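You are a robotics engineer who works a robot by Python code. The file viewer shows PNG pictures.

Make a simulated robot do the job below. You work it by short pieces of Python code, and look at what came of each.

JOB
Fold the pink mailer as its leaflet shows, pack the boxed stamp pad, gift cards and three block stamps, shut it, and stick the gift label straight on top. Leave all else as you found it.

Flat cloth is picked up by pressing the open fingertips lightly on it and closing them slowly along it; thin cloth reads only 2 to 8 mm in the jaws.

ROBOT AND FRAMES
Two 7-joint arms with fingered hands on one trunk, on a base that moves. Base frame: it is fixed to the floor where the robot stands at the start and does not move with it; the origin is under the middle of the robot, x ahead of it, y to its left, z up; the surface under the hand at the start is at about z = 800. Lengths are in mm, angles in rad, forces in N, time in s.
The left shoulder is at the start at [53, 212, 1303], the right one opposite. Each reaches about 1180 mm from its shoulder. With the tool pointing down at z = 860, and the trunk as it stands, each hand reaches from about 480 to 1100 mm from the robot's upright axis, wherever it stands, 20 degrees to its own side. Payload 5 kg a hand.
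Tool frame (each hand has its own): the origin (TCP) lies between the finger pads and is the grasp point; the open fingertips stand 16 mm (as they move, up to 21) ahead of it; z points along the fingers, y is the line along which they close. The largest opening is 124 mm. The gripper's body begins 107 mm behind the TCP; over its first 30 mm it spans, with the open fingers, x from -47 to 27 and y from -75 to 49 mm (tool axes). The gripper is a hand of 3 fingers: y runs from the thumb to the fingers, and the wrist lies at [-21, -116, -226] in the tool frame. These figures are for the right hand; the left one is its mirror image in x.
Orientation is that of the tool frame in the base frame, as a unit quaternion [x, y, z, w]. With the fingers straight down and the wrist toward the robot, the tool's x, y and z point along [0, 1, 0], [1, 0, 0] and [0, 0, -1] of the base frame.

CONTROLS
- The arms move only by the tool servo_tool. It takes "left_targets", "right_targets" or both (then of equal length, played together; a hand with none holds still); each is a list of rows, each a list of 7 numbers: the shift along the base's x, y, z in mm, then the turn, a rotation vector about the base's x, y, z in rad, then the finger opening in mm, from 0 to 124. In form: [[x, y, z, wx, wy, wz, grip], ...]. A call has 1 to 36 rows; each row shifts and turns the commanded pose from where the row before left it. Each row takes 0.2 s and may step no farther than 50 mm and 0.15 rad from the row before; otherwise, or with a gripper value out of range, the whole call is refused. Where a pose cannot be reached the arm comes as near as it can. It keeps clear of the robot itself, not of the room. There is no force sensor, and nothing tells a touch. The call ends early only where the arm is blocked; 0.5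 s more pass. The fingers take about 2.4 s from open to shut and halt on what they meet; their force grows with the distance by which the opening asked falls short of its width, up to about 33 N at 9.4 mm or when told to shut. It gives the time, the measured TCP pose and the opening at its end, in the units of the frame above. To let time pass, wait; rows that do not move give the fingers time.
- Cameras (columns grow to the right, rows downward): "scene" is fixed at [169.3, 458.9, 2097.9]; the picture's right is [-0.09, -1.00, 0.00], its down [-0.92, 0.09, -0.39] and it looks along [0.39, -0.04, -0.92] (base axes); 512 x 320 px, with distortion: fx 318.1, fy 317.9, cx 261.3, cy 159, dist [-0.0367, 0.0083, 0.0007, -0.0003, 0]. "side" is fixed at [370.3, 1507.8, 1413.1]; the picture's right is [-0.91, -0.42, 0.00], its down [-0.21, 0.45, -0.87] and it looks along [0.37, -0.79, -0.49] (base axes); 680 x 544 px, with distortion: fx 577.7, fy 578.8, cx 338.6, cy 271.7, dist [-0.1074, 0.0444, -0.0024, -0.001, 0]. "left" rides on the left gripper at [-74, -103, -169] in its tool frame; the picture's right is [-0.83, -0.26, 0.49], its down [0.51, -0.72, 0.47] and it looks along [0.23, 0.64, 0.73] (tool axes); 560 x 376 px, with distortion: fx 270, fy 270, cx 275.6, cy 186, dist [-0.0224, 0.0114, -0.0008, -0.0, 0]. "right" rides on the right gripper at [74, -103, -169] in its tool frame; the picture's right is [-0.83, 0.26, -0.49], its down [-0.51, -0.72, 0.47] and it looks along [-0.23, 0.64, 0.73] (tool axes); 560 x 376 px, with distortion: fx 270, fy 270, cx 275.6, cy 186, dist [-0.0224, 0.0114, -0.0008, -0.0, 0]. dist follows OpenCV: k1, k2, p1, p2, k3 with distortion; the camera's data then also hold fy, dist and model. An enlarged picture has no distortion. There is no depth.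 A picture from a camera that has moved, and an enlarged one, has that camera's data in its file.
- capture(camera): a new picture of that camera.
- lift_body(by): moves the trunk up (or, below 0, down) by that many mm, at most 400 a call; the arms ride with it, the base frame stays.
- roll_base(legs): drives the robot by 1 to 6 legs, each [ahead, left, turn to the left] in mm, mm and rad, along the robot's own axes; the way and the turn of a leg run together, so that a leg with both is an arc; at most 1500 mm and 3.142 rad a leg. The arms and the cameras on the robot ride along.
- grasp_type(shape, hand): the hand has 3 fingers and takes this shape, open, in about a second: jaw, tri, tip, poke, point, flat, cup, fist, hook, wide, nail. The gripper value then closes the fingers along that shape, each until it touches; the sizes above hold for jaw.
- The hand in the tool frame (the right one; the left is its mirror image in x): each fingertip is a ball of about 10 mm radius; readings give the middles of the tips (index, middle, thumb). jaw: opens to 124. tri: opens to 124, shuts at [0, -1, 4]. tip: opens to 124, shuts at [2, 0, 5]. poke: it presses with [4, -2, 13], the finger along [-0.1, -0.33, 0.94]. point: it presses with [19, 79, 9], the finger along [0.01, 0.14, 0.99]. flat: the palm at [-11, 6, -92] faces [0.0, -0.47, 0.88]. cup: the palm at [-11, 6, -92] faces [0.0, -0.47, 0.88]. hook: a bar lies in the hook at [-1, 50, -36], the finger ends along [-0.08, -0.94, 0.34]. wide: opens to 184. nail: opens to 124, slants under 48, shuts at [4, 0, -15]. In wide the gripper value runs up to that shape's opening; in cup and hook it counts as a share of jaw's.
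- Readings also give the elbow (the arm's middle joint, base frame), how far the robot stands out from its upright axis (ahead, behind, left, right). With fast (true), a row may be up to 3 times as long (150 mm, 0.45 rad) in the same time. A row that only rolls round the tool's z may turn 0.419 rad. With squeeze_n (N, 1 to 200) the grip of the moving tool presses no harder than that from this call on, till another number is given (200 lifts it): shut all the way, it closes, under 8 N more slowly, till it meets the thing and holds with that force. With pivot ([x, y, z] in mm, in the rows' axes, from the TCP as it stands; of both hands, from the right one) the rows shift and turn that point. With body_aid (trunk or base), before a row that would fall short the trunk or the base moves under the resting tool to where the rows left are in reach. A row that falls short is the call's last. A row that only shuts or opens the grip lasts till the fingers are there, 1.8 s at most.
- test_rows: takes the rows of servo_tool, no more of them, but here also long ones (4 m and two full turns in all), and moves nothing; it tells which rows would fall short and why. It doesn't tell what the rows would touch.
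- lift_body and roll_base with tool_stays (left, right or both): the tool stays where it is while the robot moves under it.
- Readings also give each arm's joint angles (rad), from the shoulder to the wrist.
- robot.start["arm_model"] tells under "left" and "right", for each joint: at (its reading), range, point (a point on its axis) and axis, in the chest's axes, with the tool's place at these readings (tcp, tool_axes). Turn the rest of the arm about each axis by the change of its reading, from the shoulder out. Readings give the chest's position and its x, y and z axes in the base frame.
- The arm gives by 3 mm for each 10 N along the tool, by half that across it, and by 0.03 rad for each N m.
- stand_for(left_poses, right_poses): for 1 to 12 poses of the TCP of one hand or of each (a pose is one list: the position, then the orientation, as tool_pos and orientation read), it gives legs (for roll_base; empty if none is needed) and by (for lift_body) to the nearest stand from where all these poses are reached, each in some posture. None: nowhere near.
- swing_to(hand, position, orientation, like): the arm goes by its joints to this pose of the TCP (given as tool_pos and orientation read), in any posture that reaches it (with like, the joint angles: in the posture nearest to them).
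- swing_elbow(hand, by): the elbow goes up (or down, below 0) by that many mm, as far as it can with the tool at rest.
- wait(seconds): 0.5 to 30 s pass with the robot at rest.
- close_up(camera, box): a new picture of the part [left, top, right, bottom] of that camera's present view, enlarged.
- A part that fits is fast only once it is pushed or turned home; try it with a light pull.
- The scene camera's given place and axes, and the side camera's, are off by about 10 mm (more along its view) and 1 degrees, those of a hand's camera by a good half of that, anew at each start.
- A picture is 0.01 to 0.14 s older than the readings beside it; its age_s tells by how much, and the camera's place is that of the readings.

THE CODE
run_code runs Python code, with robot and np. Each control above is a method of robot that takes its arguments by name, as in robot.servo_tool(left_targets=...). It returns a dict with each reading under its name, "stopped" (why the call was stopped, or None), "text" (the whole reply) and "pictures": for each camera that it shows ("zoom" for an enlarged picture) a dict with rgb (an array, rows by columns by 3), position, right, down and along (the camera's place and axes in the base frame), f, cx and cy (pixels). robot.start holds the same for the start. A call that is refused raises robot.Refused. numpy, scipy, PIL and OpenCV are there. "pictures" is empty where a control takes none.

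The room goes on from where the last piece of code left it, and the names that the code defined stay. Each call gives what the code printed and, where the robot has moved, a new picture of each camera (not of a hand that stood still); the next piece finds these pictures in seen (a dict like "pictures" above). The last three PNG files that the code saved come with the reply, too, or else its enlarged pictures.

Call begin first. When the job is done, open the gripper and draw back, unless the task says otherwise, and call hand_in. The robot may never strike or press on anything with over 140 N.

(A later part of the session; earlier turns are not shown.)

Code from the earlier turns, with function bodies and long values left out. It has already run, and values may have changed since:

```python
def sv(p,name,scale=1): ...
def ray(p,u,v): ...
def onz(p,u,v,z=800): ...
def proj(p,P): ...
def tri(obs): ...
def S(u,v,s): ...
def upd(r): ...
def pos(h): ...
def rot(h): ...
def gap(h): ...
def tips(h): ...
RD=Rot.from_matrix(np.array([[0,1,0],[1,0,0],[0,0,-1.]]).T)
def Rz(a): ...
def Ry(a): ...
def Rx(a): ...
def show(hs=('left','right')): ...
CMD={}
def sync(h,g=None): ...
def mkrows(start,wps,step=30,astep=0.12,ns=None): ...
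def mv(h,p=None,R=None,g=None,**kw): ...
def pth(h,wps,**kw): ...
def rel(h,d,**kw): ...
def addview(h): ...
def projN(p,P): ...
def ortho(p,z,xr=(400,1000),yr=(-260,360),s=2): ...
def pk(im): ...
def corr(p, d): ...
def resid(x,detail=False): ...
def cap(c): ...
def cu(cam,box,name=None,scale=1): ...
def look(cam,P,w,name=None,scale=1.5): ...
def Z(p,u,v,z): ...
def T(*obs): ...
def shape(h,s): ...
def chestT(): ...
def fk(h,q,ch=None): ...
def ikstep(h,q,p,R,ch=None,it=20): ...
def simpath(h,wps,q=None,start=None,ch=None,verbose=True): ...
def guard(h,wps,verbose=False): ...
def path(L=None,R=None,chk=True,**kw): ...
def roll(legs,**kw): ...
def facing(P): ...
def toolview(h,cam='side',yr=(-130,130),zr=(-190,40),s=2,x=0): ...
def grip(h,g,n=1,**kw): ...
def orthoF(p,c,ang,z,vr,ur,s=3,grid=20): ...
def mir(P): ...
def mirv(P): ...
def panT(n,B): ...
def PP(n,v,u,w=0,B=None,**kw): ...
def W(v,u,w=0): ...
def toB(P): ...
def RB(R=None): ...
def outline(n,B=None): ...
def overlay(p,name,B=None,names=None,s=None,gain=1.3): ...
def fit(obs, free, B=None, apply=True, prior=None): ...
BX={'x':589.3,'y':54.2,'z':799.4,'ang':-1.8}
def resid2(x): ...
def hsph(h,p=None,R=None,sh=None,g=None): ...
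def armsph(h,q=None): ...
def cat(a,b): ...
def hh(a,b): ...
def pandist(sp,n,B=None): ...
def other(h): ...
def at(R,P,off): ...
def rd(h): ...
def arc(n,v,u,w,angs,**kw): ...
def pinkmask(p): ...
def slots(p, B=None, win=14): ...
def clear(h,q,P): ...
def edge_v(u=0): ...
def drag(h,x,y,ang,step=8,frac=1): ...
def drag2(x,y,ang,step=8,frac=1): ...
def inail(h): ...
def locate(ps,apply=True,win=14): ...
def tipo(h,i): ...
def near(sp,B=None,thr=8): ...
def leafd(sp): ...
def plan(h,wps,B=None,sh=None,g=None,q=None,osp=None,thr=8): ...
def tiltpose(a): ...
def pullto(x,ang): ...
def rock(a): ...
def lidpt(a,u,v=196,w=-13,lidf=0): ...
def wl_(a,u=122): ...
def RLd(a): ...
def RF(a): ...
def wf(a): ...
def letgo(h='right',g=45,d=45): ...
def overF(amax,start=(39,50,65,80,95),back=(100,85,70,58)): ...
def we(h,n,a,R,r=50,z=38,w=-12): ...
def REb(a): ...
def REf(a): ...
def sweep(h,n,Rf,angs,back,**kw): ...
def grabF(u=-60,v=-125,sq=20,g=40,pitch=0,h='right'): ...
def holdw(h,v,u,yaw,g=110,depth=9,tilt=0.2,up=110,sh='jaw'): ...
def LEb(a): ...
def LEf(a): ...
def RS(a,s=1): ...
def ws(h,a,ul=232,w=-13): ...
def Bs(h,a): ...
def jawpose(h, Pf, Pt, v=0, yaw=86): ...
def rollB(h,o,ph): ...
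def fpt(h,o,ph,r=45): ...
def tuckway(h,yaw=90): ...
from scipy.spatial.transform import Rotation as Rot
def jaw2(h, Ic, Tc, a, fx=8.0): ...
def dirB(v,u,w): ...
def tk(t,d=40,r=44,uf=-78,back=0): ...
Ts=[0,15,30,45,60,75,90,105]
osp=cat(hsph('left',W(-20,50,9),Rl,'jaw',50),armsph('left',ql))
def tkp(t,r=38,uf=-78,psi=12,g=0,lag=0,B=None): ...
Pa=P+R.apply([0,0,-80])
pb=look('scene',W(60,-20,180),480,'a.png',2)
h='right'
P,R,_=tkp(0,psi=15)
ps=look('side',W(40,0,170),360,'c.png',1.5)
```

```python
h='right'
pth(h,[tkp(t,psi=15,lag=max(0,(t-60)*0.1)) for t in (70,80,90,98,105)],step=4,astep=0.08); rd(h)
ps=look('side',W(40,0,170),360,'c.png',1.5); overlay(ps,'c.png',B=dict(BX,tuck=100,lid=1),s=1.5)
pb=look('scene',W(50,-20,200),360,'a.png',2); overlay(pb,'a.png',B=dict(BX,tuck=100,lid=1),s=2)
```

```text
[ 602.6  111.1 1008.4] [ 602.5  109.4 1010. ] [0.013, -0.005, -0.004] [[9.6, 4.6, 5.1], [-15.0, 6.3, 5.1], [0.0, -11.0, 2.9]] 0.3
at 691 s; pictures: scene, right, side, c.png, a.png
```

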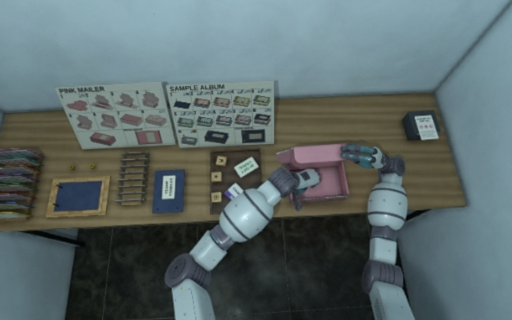

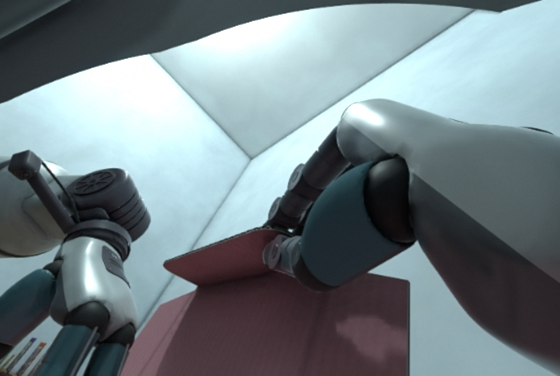

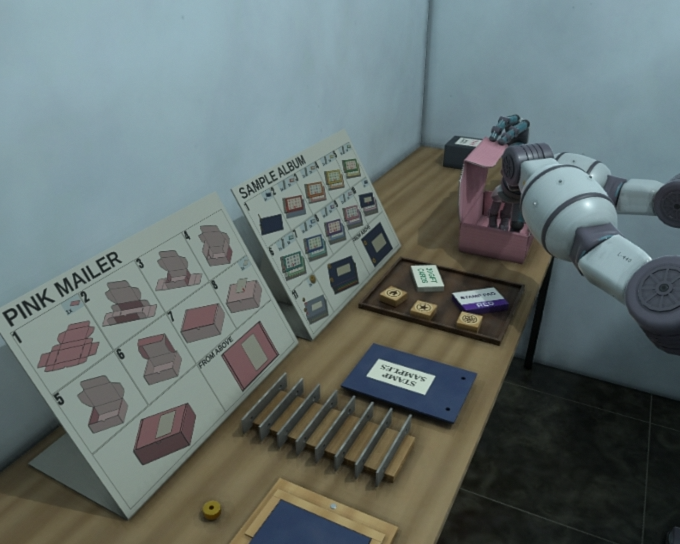

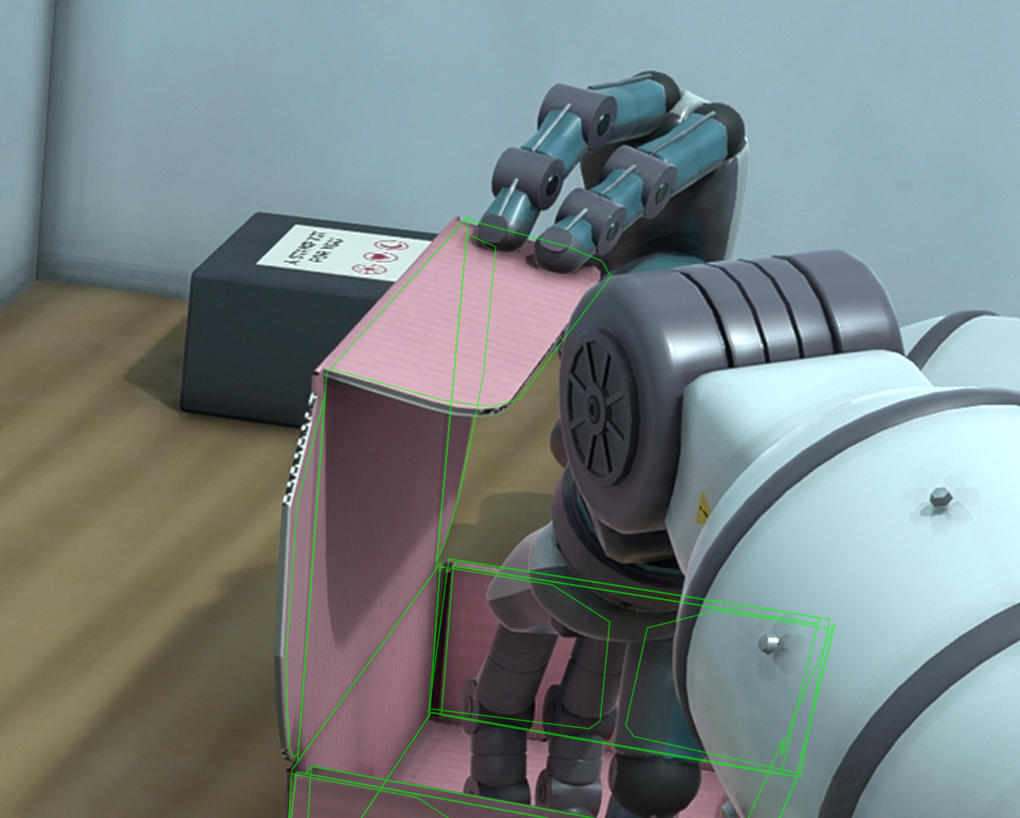

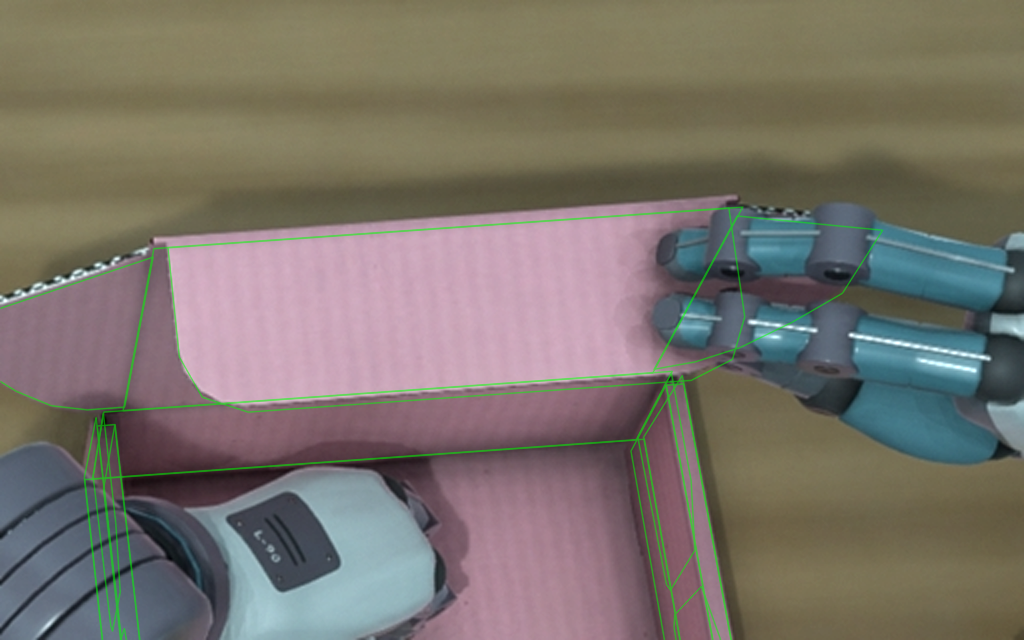

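```python
h='right'
pth(h,[tkp(t,psi=15) for t in (90,78,65)],step=5,astep=0.1)
grip(h,36,squeeze_n=200); rel(h,CMD[h][1].apply([0,0,-70]),step=12); sync(h); rd(h)
ps=look('side',W(40,0,170),360,'c.png',1.5); overlay(ps,'c.png',B=dict(BX,tuck=60),s=1.5)
pb=look('scene',W(50,-20,200),460,'a.png',2); overlay(pb,'a.png',B=dict(BX,tuck=60),s=2)
```

```text
err right [ 1.11 -2.23 -1.59] [ 0.01  0.   -0.  ]
[ 593.    41.4 1041.8] [ 593.    41.4 1041.8] [0.0, 0.0, 0.0] [[9.4, 28.4, 5.1], [-16.3, 28.2, 5.4], [0.0, -29.0, 2.4]] 38.4
at 697 s; pictures: scene, right, side, c.png, a.png
```

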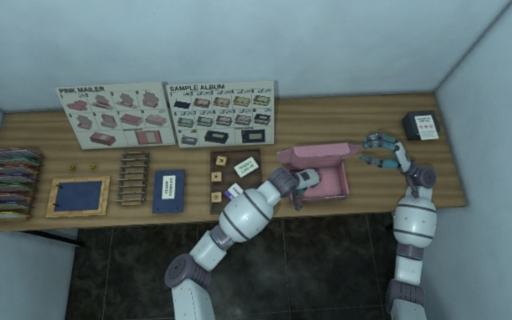

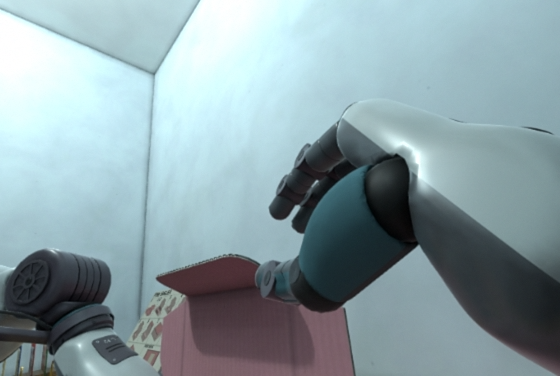

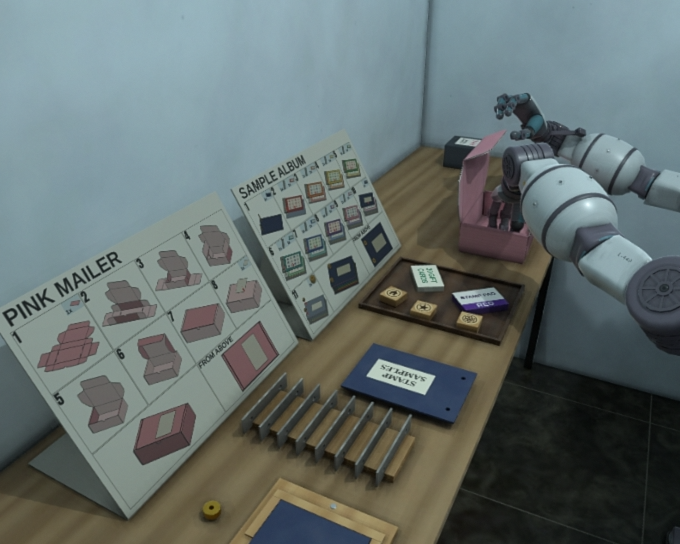

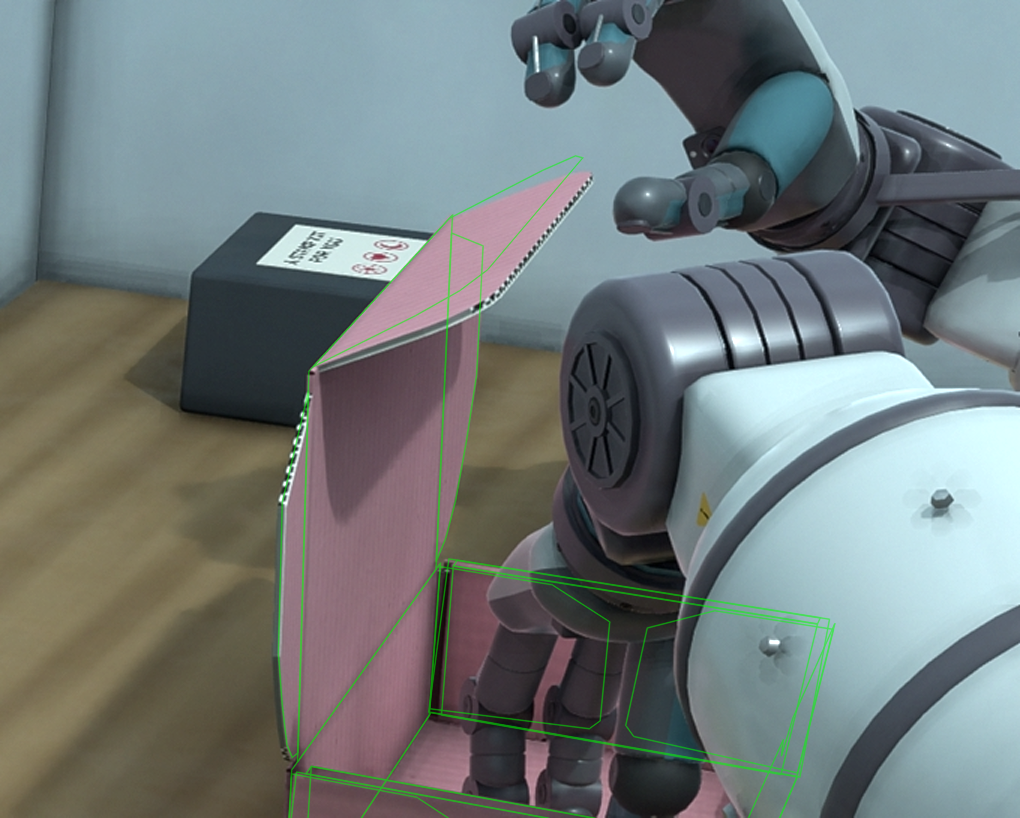

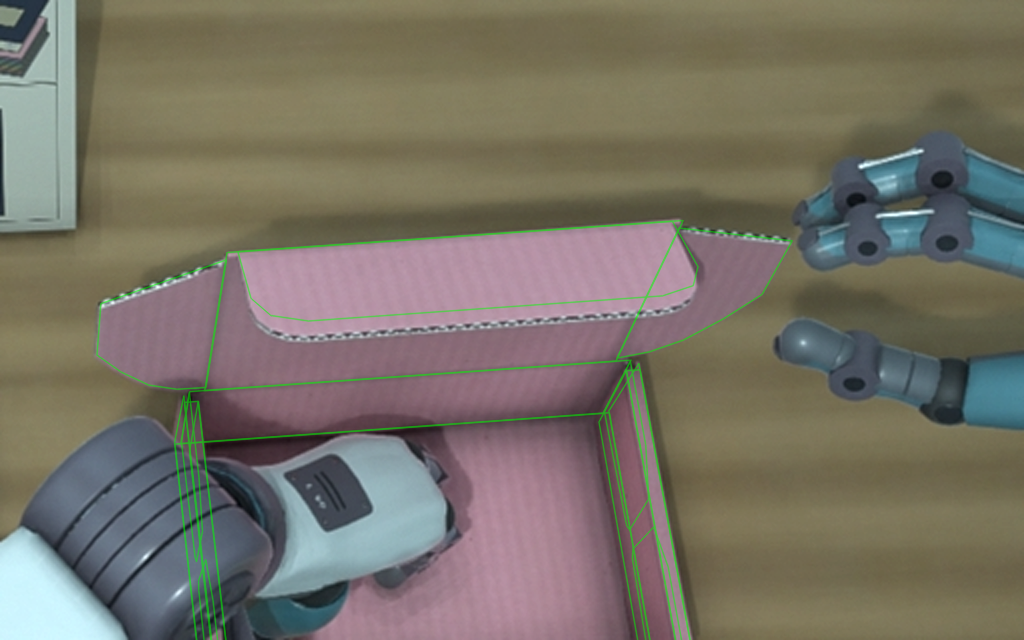

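```python
BX['tuck']=69
def flapw(h,ph,dl=0,r=40,v=193,g=60,w=-12.5,tilt=22):
    s=1 if h=='left' else -1; k='fL' if s>0 else 'fR'
    B=dict(BX,**{k:ph,'lid':BX['lid']+dl})
    C=PP(k,v,s*(104.7+r),w,B=B)
    chi=np.radians(np.interp(ph,[0,45,130],[0,5,28])); tl=np.radians(tilt)
    ez=dirB(np.sin(chi)*np.cos(tl),-s*np.cos(chi)*np.cos(tl),-np.sin(tl)); ey=dirB(np.cos(chi),s*np.sin(chi),0)
    R=Rot.from_matrix(np.stack([np.cross(ey,ez),ey,ez],1))
    return (at(R,C,[s*16,g/2+10,4.8]),R,g),B
def dlp(ph,d0=18): return d0*np.cos(np.radians(ph))*min(1,ph/35)*(1 if ph<90 else 0.7)
PH=[0,15,30,45,60,75,90,105,118,128]
h='right'
ww=[flapw(h,a,dlp(a)) for a in PH]
(P,R,g),_=flapw(h,0,w=-22)
pre=[(P+R.apply([0,0,-60]),R,g),(P,R,g)]
q=plan(h,pre+[a[0] for a in ww],B=[BX,BX]+[a[1] for a in ww],thr=12)
```

```text
0 [615.  -5. 958.] q [ 1.4  1.8 -1.   0.2]     {}
1 [616.  50. 936.] q [ 1.4  1.8 -0.9  0.2]     {'fR': (8.7, 'index2')}
2 [606.  50. 936.] q [ 1.5  1.8 -0.9  0.2]     {'fR': (-0.8, 'index2')}
3 [589.  50. 938.] q [ 1.6  1.8 -0.9  0.2]     {'fR': (-0.0, 'mid2')}
4 [573.  52. 935.] q [ 1.6  1.8 -0.8  0.3]     {'fR': (-0.0, 'index2')}
5 [563.  57. 934.] q [ 1.7  1.7 -0.8  0.3]     {'fR': (-2.5, 'index2')}
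6 [558.  66. 935.] q [ 1.7  1.6 -0.7  0.4]     {'fR': (-5.2, 'index2')}
7 [556.  77. 937.] q [ 1.8  1.5 -0.6  0.6]     {'fR': (-7.1, 'index2')}
8 [556.  90. 940.] q [ 1.9  1.3 -0.5  0.8]     {'fR': (-7.8, 'index2')}
9 [559. 103. 943.] q [ 1.9  1.1 -0.5  1. ]     {'fR': (-7.3, 'index2')}
10 [563. 115. 944.] q [ 1.9  0.9 -0.6  1.1]    hh (55, 'thumb2', 'index0') {'fR': (-6.2, 'index2')}
11 [568. 124. 945.] q [ 2.   0.8 -0.6  1.2]    hh (45, 'thumb2', 'index0') {'fR': (-4.9, 'index2')}
at 697 s; pictures: none, as the robot has not moved
```

```python
_flapw=flapw
def flapw(h,ph,dl=0,r=40,v=193,g=60,w=-12.5,tilt=18):
    s=1 if h=='left' else -1; k='fL' if s>0 else 'fR'
    (P,R,g),B=_flapw(h,ph,dl,r,v,g,w,tilt)
    n=PP(k,v,s*140,-1,B=B)-PP(k,v,s*140,0,B=B)
    d=(R.apply([-s*24,0,0]))@n
    return (P+n*max(0,-d),R,g),B
h='right'
ww=[flapw(h,a,dlp(a)) for a in PH]
(P,R,g),_=flapw(h,0,w=-22)
pre=[(P+R.apply([0,0,-70]),R,g),(P,R,g)]
mv(h,CMD[h][0]+[0,-60,0]); pth(h,pre[:1]); sync(h,60); pth(h,pre[1:],step=12)
pth(h,[a[0] for a in ww[:4]],step=5); rd(h)
ps=look('side',W(40,0,150),360,'c.png',1.5); overlay(ps,'c.png',B=ww[3][1],s=1.5)
pb=look('scene',W(50,-40,150),360,'a.png',2); overlay(pb,'a.png',B=ww[3][1],s=2)
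```

```text
err right [-0.6  1.2  2.3] [ 0.   -0.    0.01]
[564.8  54.2 934.5] [565.5  53.4 933.4] [-0.004, -0.003, -0.01] [[8.0, 38.6, 5.0], [-14.8, 39.7, 5.2], [0.2, -41.3, 3.9]] 60.5
at 705 s; pictures: scene, right, side, c.png, a.png
```

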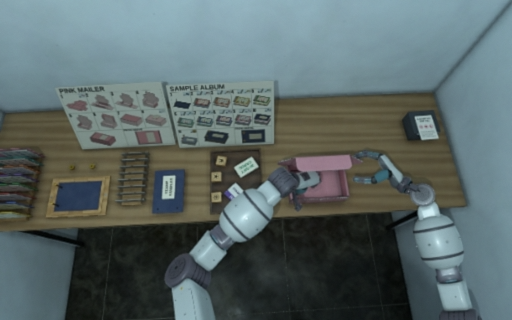

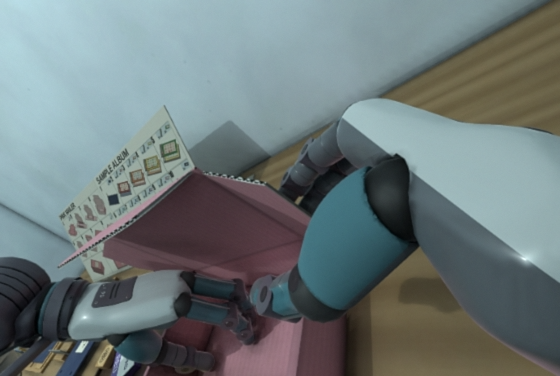

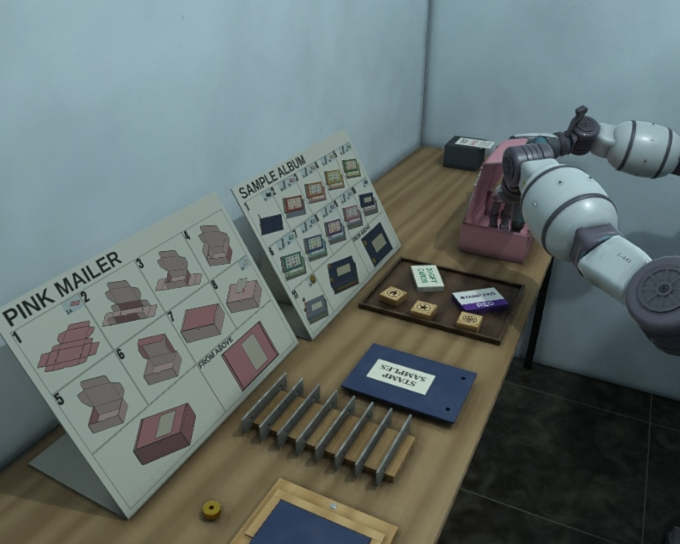

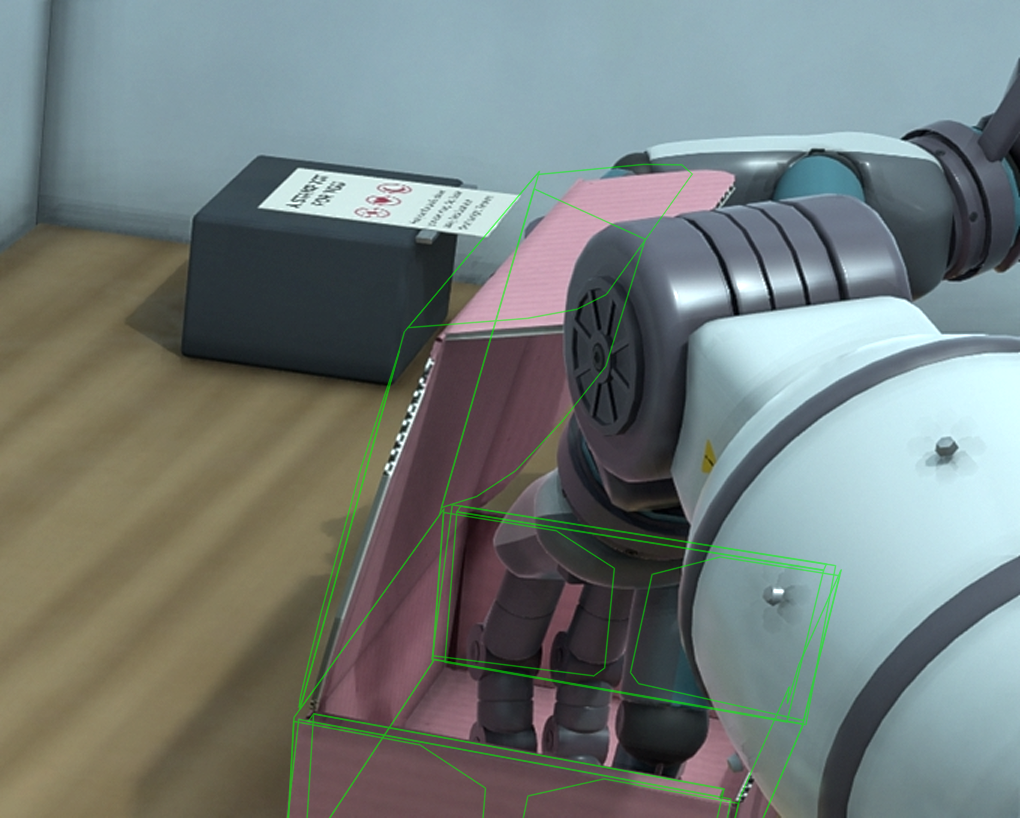

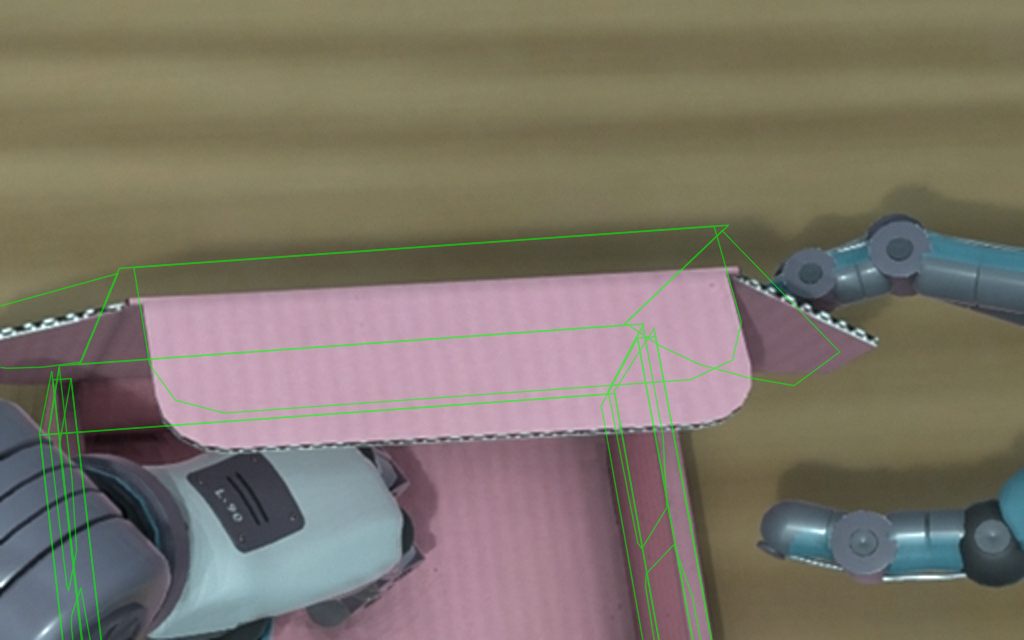

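```python
B1=dict(BX,lid=16,fR=25)
r=fit([(pb,878,344,'fR',258.5,-163),(pb,737,277,'fR',279,-104.7),(pb,130,301,'lid',286,105),(pb,738,270,'lid',286,-105),(ps,388,472,'fL',258.5,163),(ps,441,339,'lid',286,105)],['ang','lid','fR'],B=B1,apply=False)
print(r)
for l in (16,22,28): print(l,near(hsph('left'),dict(BX,lid=l),30))
print([toB(t) for t in tips('right')])
pb=look('scene',W(0,0,80),420,'a.png',2); overlay(pb,'a.png',B=B1,s=2)
```

```text
{'ang': -2.0, 'lid': 17.1, 'fR': 22.8} res [-1.7 -0.5 -2.  -0.  -1.6  0.5  0.   1.4 -1.9  2.  -1.   1.6]
[-2.05 17.07 22.78]
16 {'base': (3.0, 'mid2'), 'F': (14.0, 'thumb0'), 'eFL': (18.6, 'thumb1'), 'oL': (21.3, 'thumb0'), 'rL': (13.4, 'thumb0'), 'iL': (12.7, 'thumb1'), 'tuck': (9.7, 'wrist'), 'table': (5.0, 'mid2')}
22 {'base': (3.0, 'mid2'), 'F': (14.0, 'thumb0'), 'eFL': (18.6, 'thumb1'), 'oL': (21.3, 'thumb0'), 'rL': (13.4, 'thumb0'), 'iL': (12.7, 'thumb1'), 'lid': (25.8, 'palm'), 'fL': (27.6, 'wrist'), 'tuck': (-3.0, 'wrist'), 'table': (5.0, 'mid2')}
28 {'base': (3.0, 'mid2'), 'F': (14.0, 'thumb0'), 'eFL': (18.6, 'thumb1'), 'oL': (21.3, 'thumb0'), 'rL': (13.4, 'thumb0'), 'iL': (12.7, 'thumb1'), 'lid': (15.1, 'wrist'), 'fL': (14.3, 'wrist'), 'tuck': (-13.9, 'wrist'), 'table': (5.0, 'mid2')}
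[array([  52.53, -136.98,  137.55]), array([  53.02, -144.  ,  115.83]), array([ -27.31, -132.68,  130.25])]
at 705 s; pictures: a.png
```

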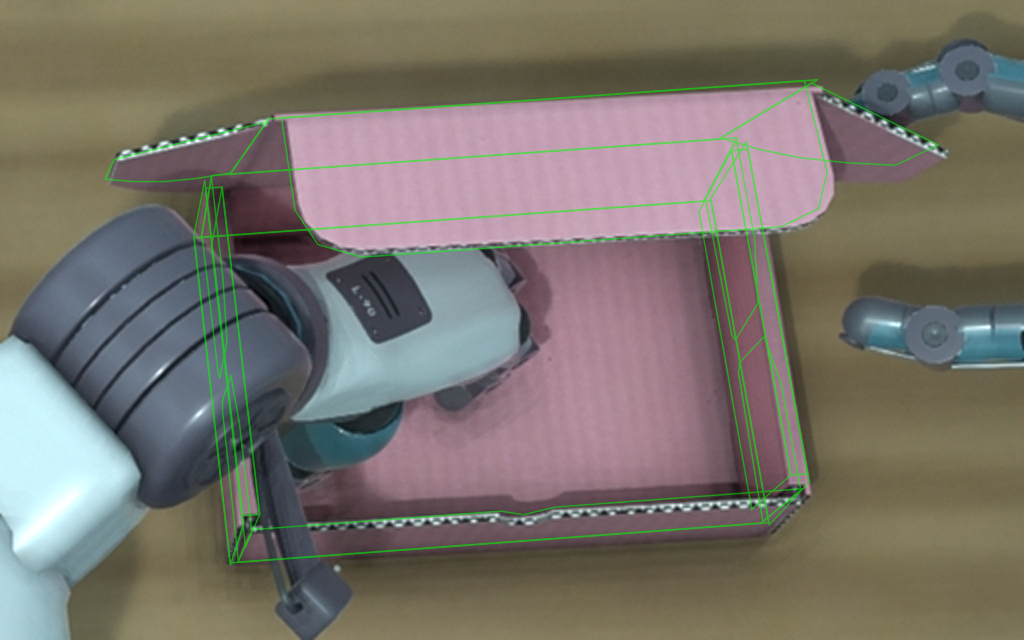

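```python
BX.update(x=552.1,y=193.6,ang=-2.2)
h='right'
def dlp(ph,d0=30): return min(23,d0*np.cos(np.radians(ph))*min(1,ph/35)*(1 if ph<90 else 0.7))
ww=[flapw(h,a,dlp(a),r=42,v=195) for a in (33,45,60,75,90)]
pth(h,[a[0] for a in ww[:3]],step=5); rd(h)
pb=look('scene',W(0,-40,100),400,'a.png',1.5); overlay(pb,'a.png',B=ww[2][1],s=1.5)
pr=look('right',W(40,-100,130),260,'b.png',1.5); overlay(pr,'b.png',B=ww[2][1],s=1.5)
```

```text
[547.4  60.6 933.5] [546.9  60.9 933. ] [-0.007, -0.0, -0.002] [[8.7, 39.6, 5.7], [-16.3, 38.8, 4.6], [0.2, -41.3, 3.9]] 60.4
at 707 s; pictures: scene, right, side, a.png, b.png
```

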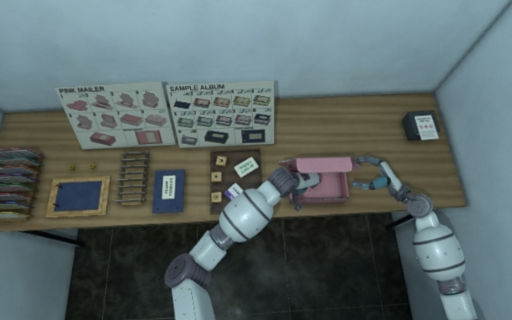

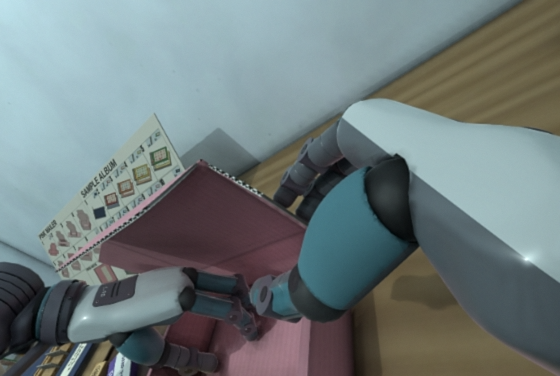

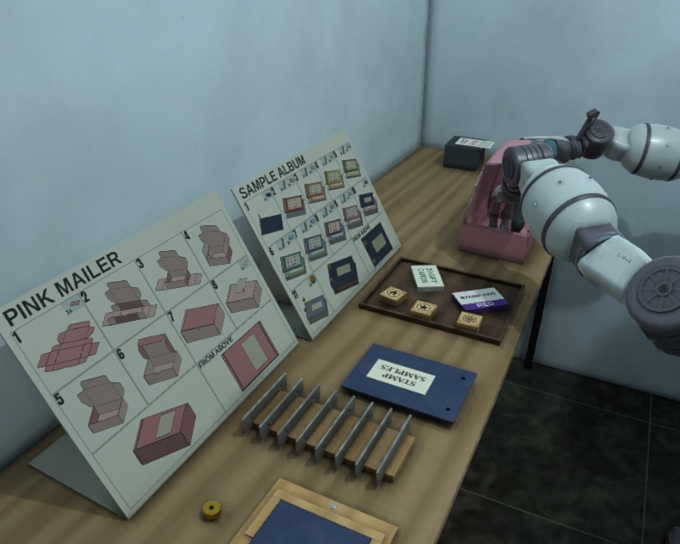

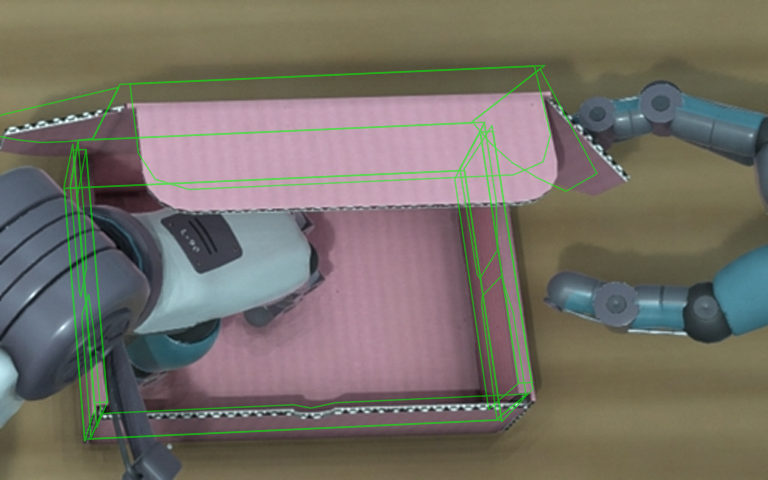

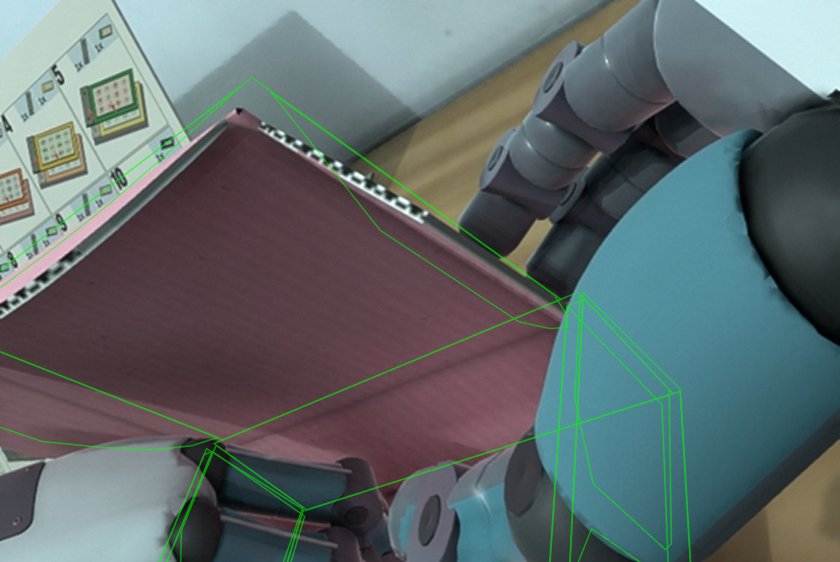

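```python
B1=dict(BX,lid=19,fR=45)
r=fit([(pb,628,180,'fR',258.5,-163),(pb,549,98,'fR',279,-104.7),(pb,128,105,'lid',286,105),(pb,550,93,'lid',286,-105),(pb,88,441,'base',-75,117),(pb,503,431,'base',-75,-117)],['x','y','ang','lid','fR'],B=B1,apply=False)
BX.update(x=float(r[0]),y=float(r[1]),ang=float(r[2]))
h='right'
ww=[flapw(h,a,d,r=42,v=195) for a,d in ((58,17),(70,13),(82,8),(92,4),(102,0))]
pth(h,[a[0] for a in ww],step=5); rd(h)
pb=look('scene',W(0,-40,100),400,'a.png',1.5); overlay(pb,'a.png',B=ww[-1][1],s=1.5)
pr=look('right',W(40,-100,130),260,'b.png',1.5); overlay(pr,'b.png',B=ww[-1][1],s=1.5)
pl=look('left',W(40,-100,130),260,'c.png',1.5); overlay(pl,'c.png',B=ww[-1][1],s=1.5)
```

```text
{'x': 549.0, 'y': 191.5, 'ang': -3.3, 'lid': 17.5, 'fR': 43.3} res [-0.6 -0.5 -0.  -0.8 -0.5  0.2  1.8  0.8 -2.4  0.4  1.6 -0.3]
  err right [ 0.65 -1.14 -2.46] [-0.    0.   -0.01]
[542.5  91.  943. ] [543.1  89.9 940.5] [-0.002, 0.004, -0.009] [[9.3, 36.7, 5.0], [-16.0, 39.7, 4.9], [0.2, -41.3, 3.9]] 59.0
at 710 s; pictures: scene, right, side, a.png, b.png, c.png
```

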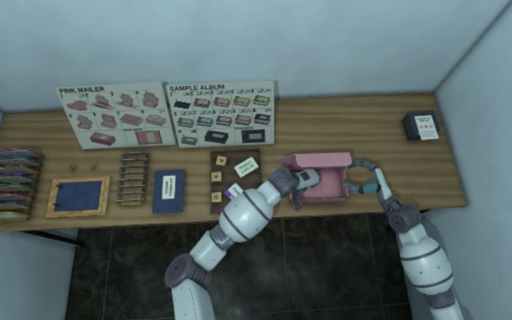

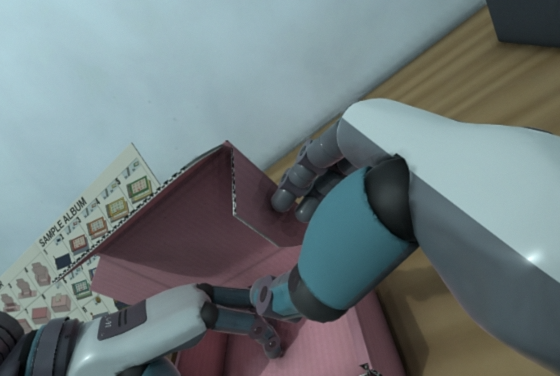

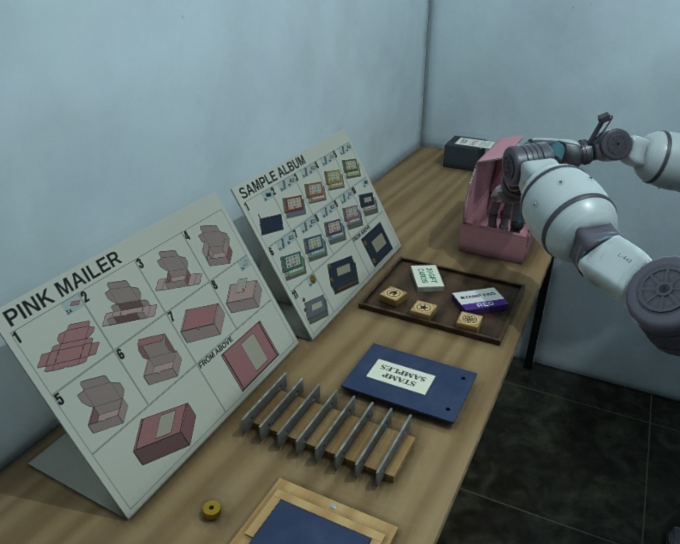

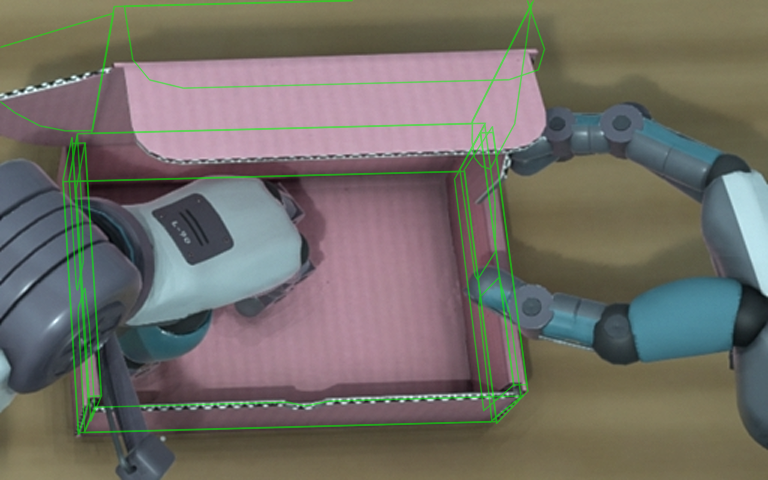

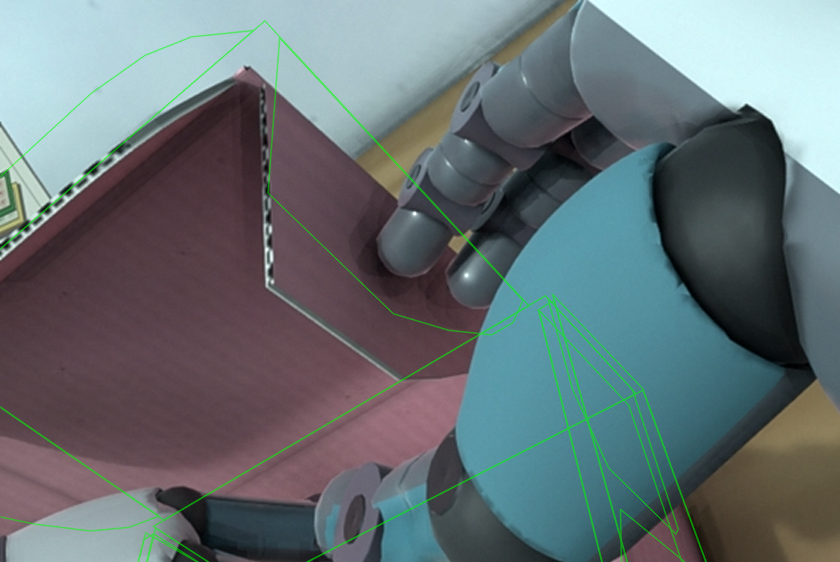

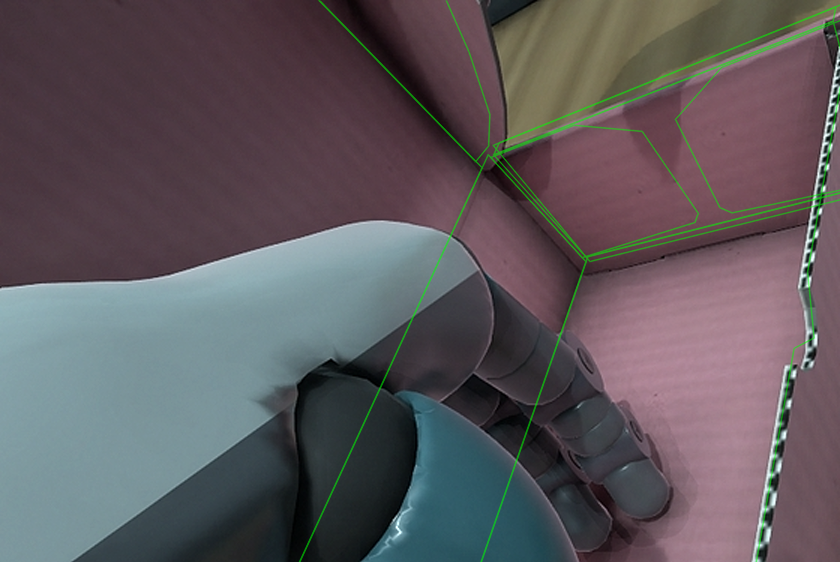

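```python
B1=dict(BX,lid=9,fR=100)
r=fit([(pr,270,286,'fR',258.5,-163),(pr,400,379,'fR',205,-163),(pr,262,85,'fR',279,-104.7),(pb,478,202,'fR',205,-163),(pb,115,66,'lid',286,105),(pb,537,51,'lid',286,-105),(pb,79,434,'base',-75,117),(pb,497,423,'base',-75,-117)],['x','y','ang','lid','fR'],B=B1,apply=False)
BX.update(x=float(r[0]),y=float(r[1]),ang=float(r[2]))
h='right'
ww=[flapw(h,a,d,r=41,v=195) for a,d in ((108,7),(116,5),(124,3))]
pth(h,[a[0] for a in ww],step=4); rd(h)
pb=look('scene',W(0,-40,100),400,'a.png',1.5); overlay(pb,'a.png',B=ww[-1][1],s=1.5)
pr=look('right',W(40,-100,130),260,'b.png',1.5); overlay(pr,'b.png',B=ww[-1][1],s=1.5)
```

```text
{'x': 547.9, 'y': 193.0, 'ang': -3.0, 'lid': 10.5, 'fR': 106.7} res [ 1.2  0.1  1.1 -1.2  1.3 -0.5 -1.5 -1.5 -0.4 -0.   1.3  0.7 -2.4  2.  -0.3  0.3]
[542.1 113.4 940.7] [541.  113.3 939.4] [-0.002, 0.004, -0.008] [[8.3, 39.0, 5.4], [-16.0, 39.7, 4.9], [0.2, -41.3, 3.9]] 59.4
at 712 s; pictures: scene, right, side, a.png, b.png
```

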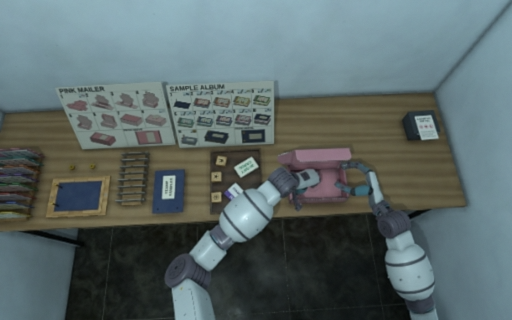

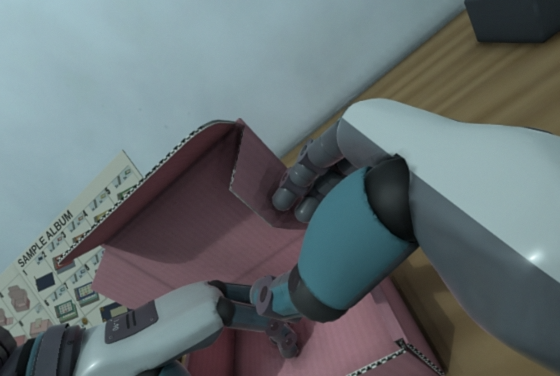

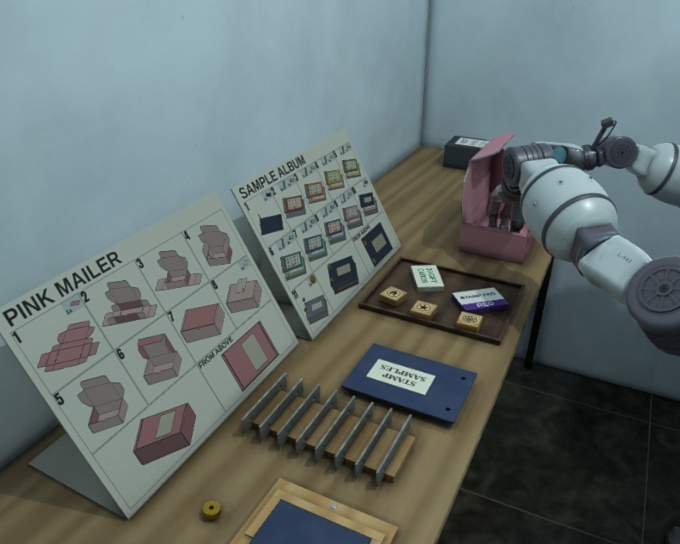

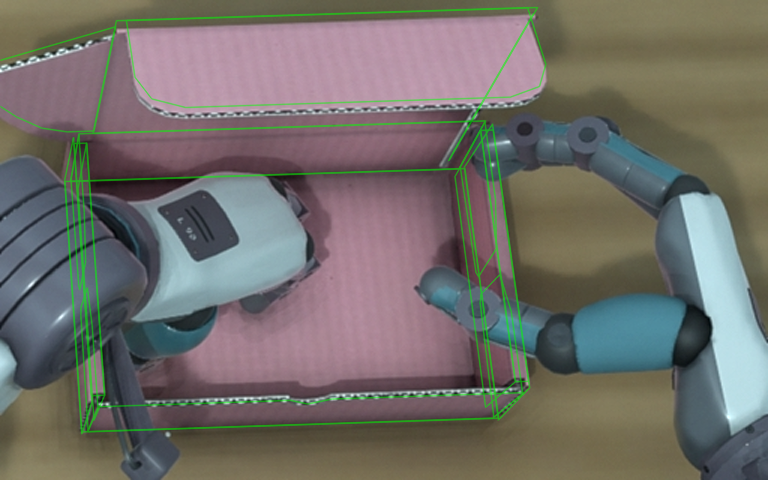

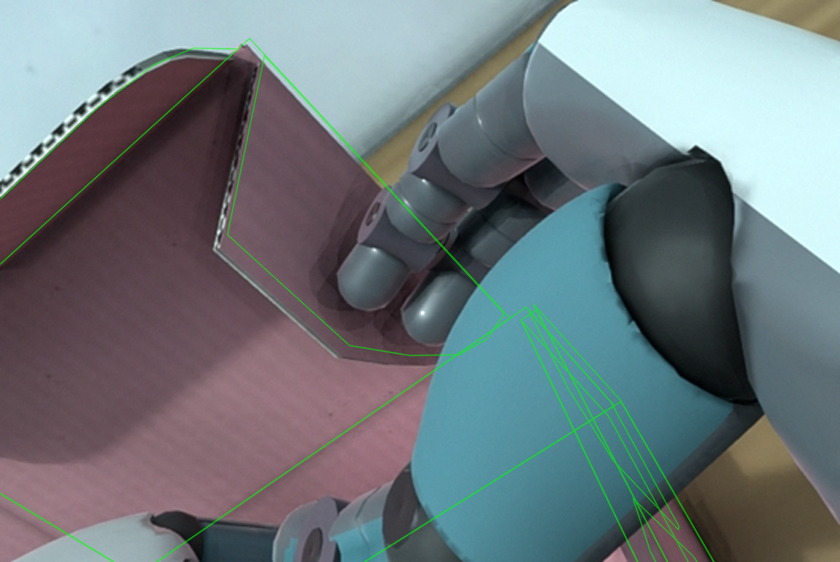

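```python
h='right'
ww=[flapw(h,a,d,r=41,v=195) for a,d in ((110,4),(95,4),(80,3),(65,3))]
pth(h,[a[0] for a in ww],step=6); rel(h,dirB(-30,-25,0)); rd(h)
B1=dict(BX,lid=2,fR=90)
pb=look('scene',W(0,-40,100),400,'a.png',2); overlay(pb,'a.png',B=B1,s=2)
pr=look('right',W(40,-100,130),260,'b.png',1.5); overlay(pr,'b.png',B=B1,s=1.5)
pl=look('left',W(40,-100,110),260,'c.png',1.5); overlay(pl,'c.png',B=B1,s=1.5)
```

```text
err right [ 1.55  0.52 -1.94] [-0.    0.   -0.01]
[520.2  37.8 940.3] [521.8  38.3 938.4] [-0.002, 0.004, -0.008] [[8.4, 39.9, 5.4], [-16.0, 39.7, 4.9], [0.2, -41.3, 3.9]] 59.8
at 716 s; pictures: scene, right, side, a.png, b.png, c.png
```

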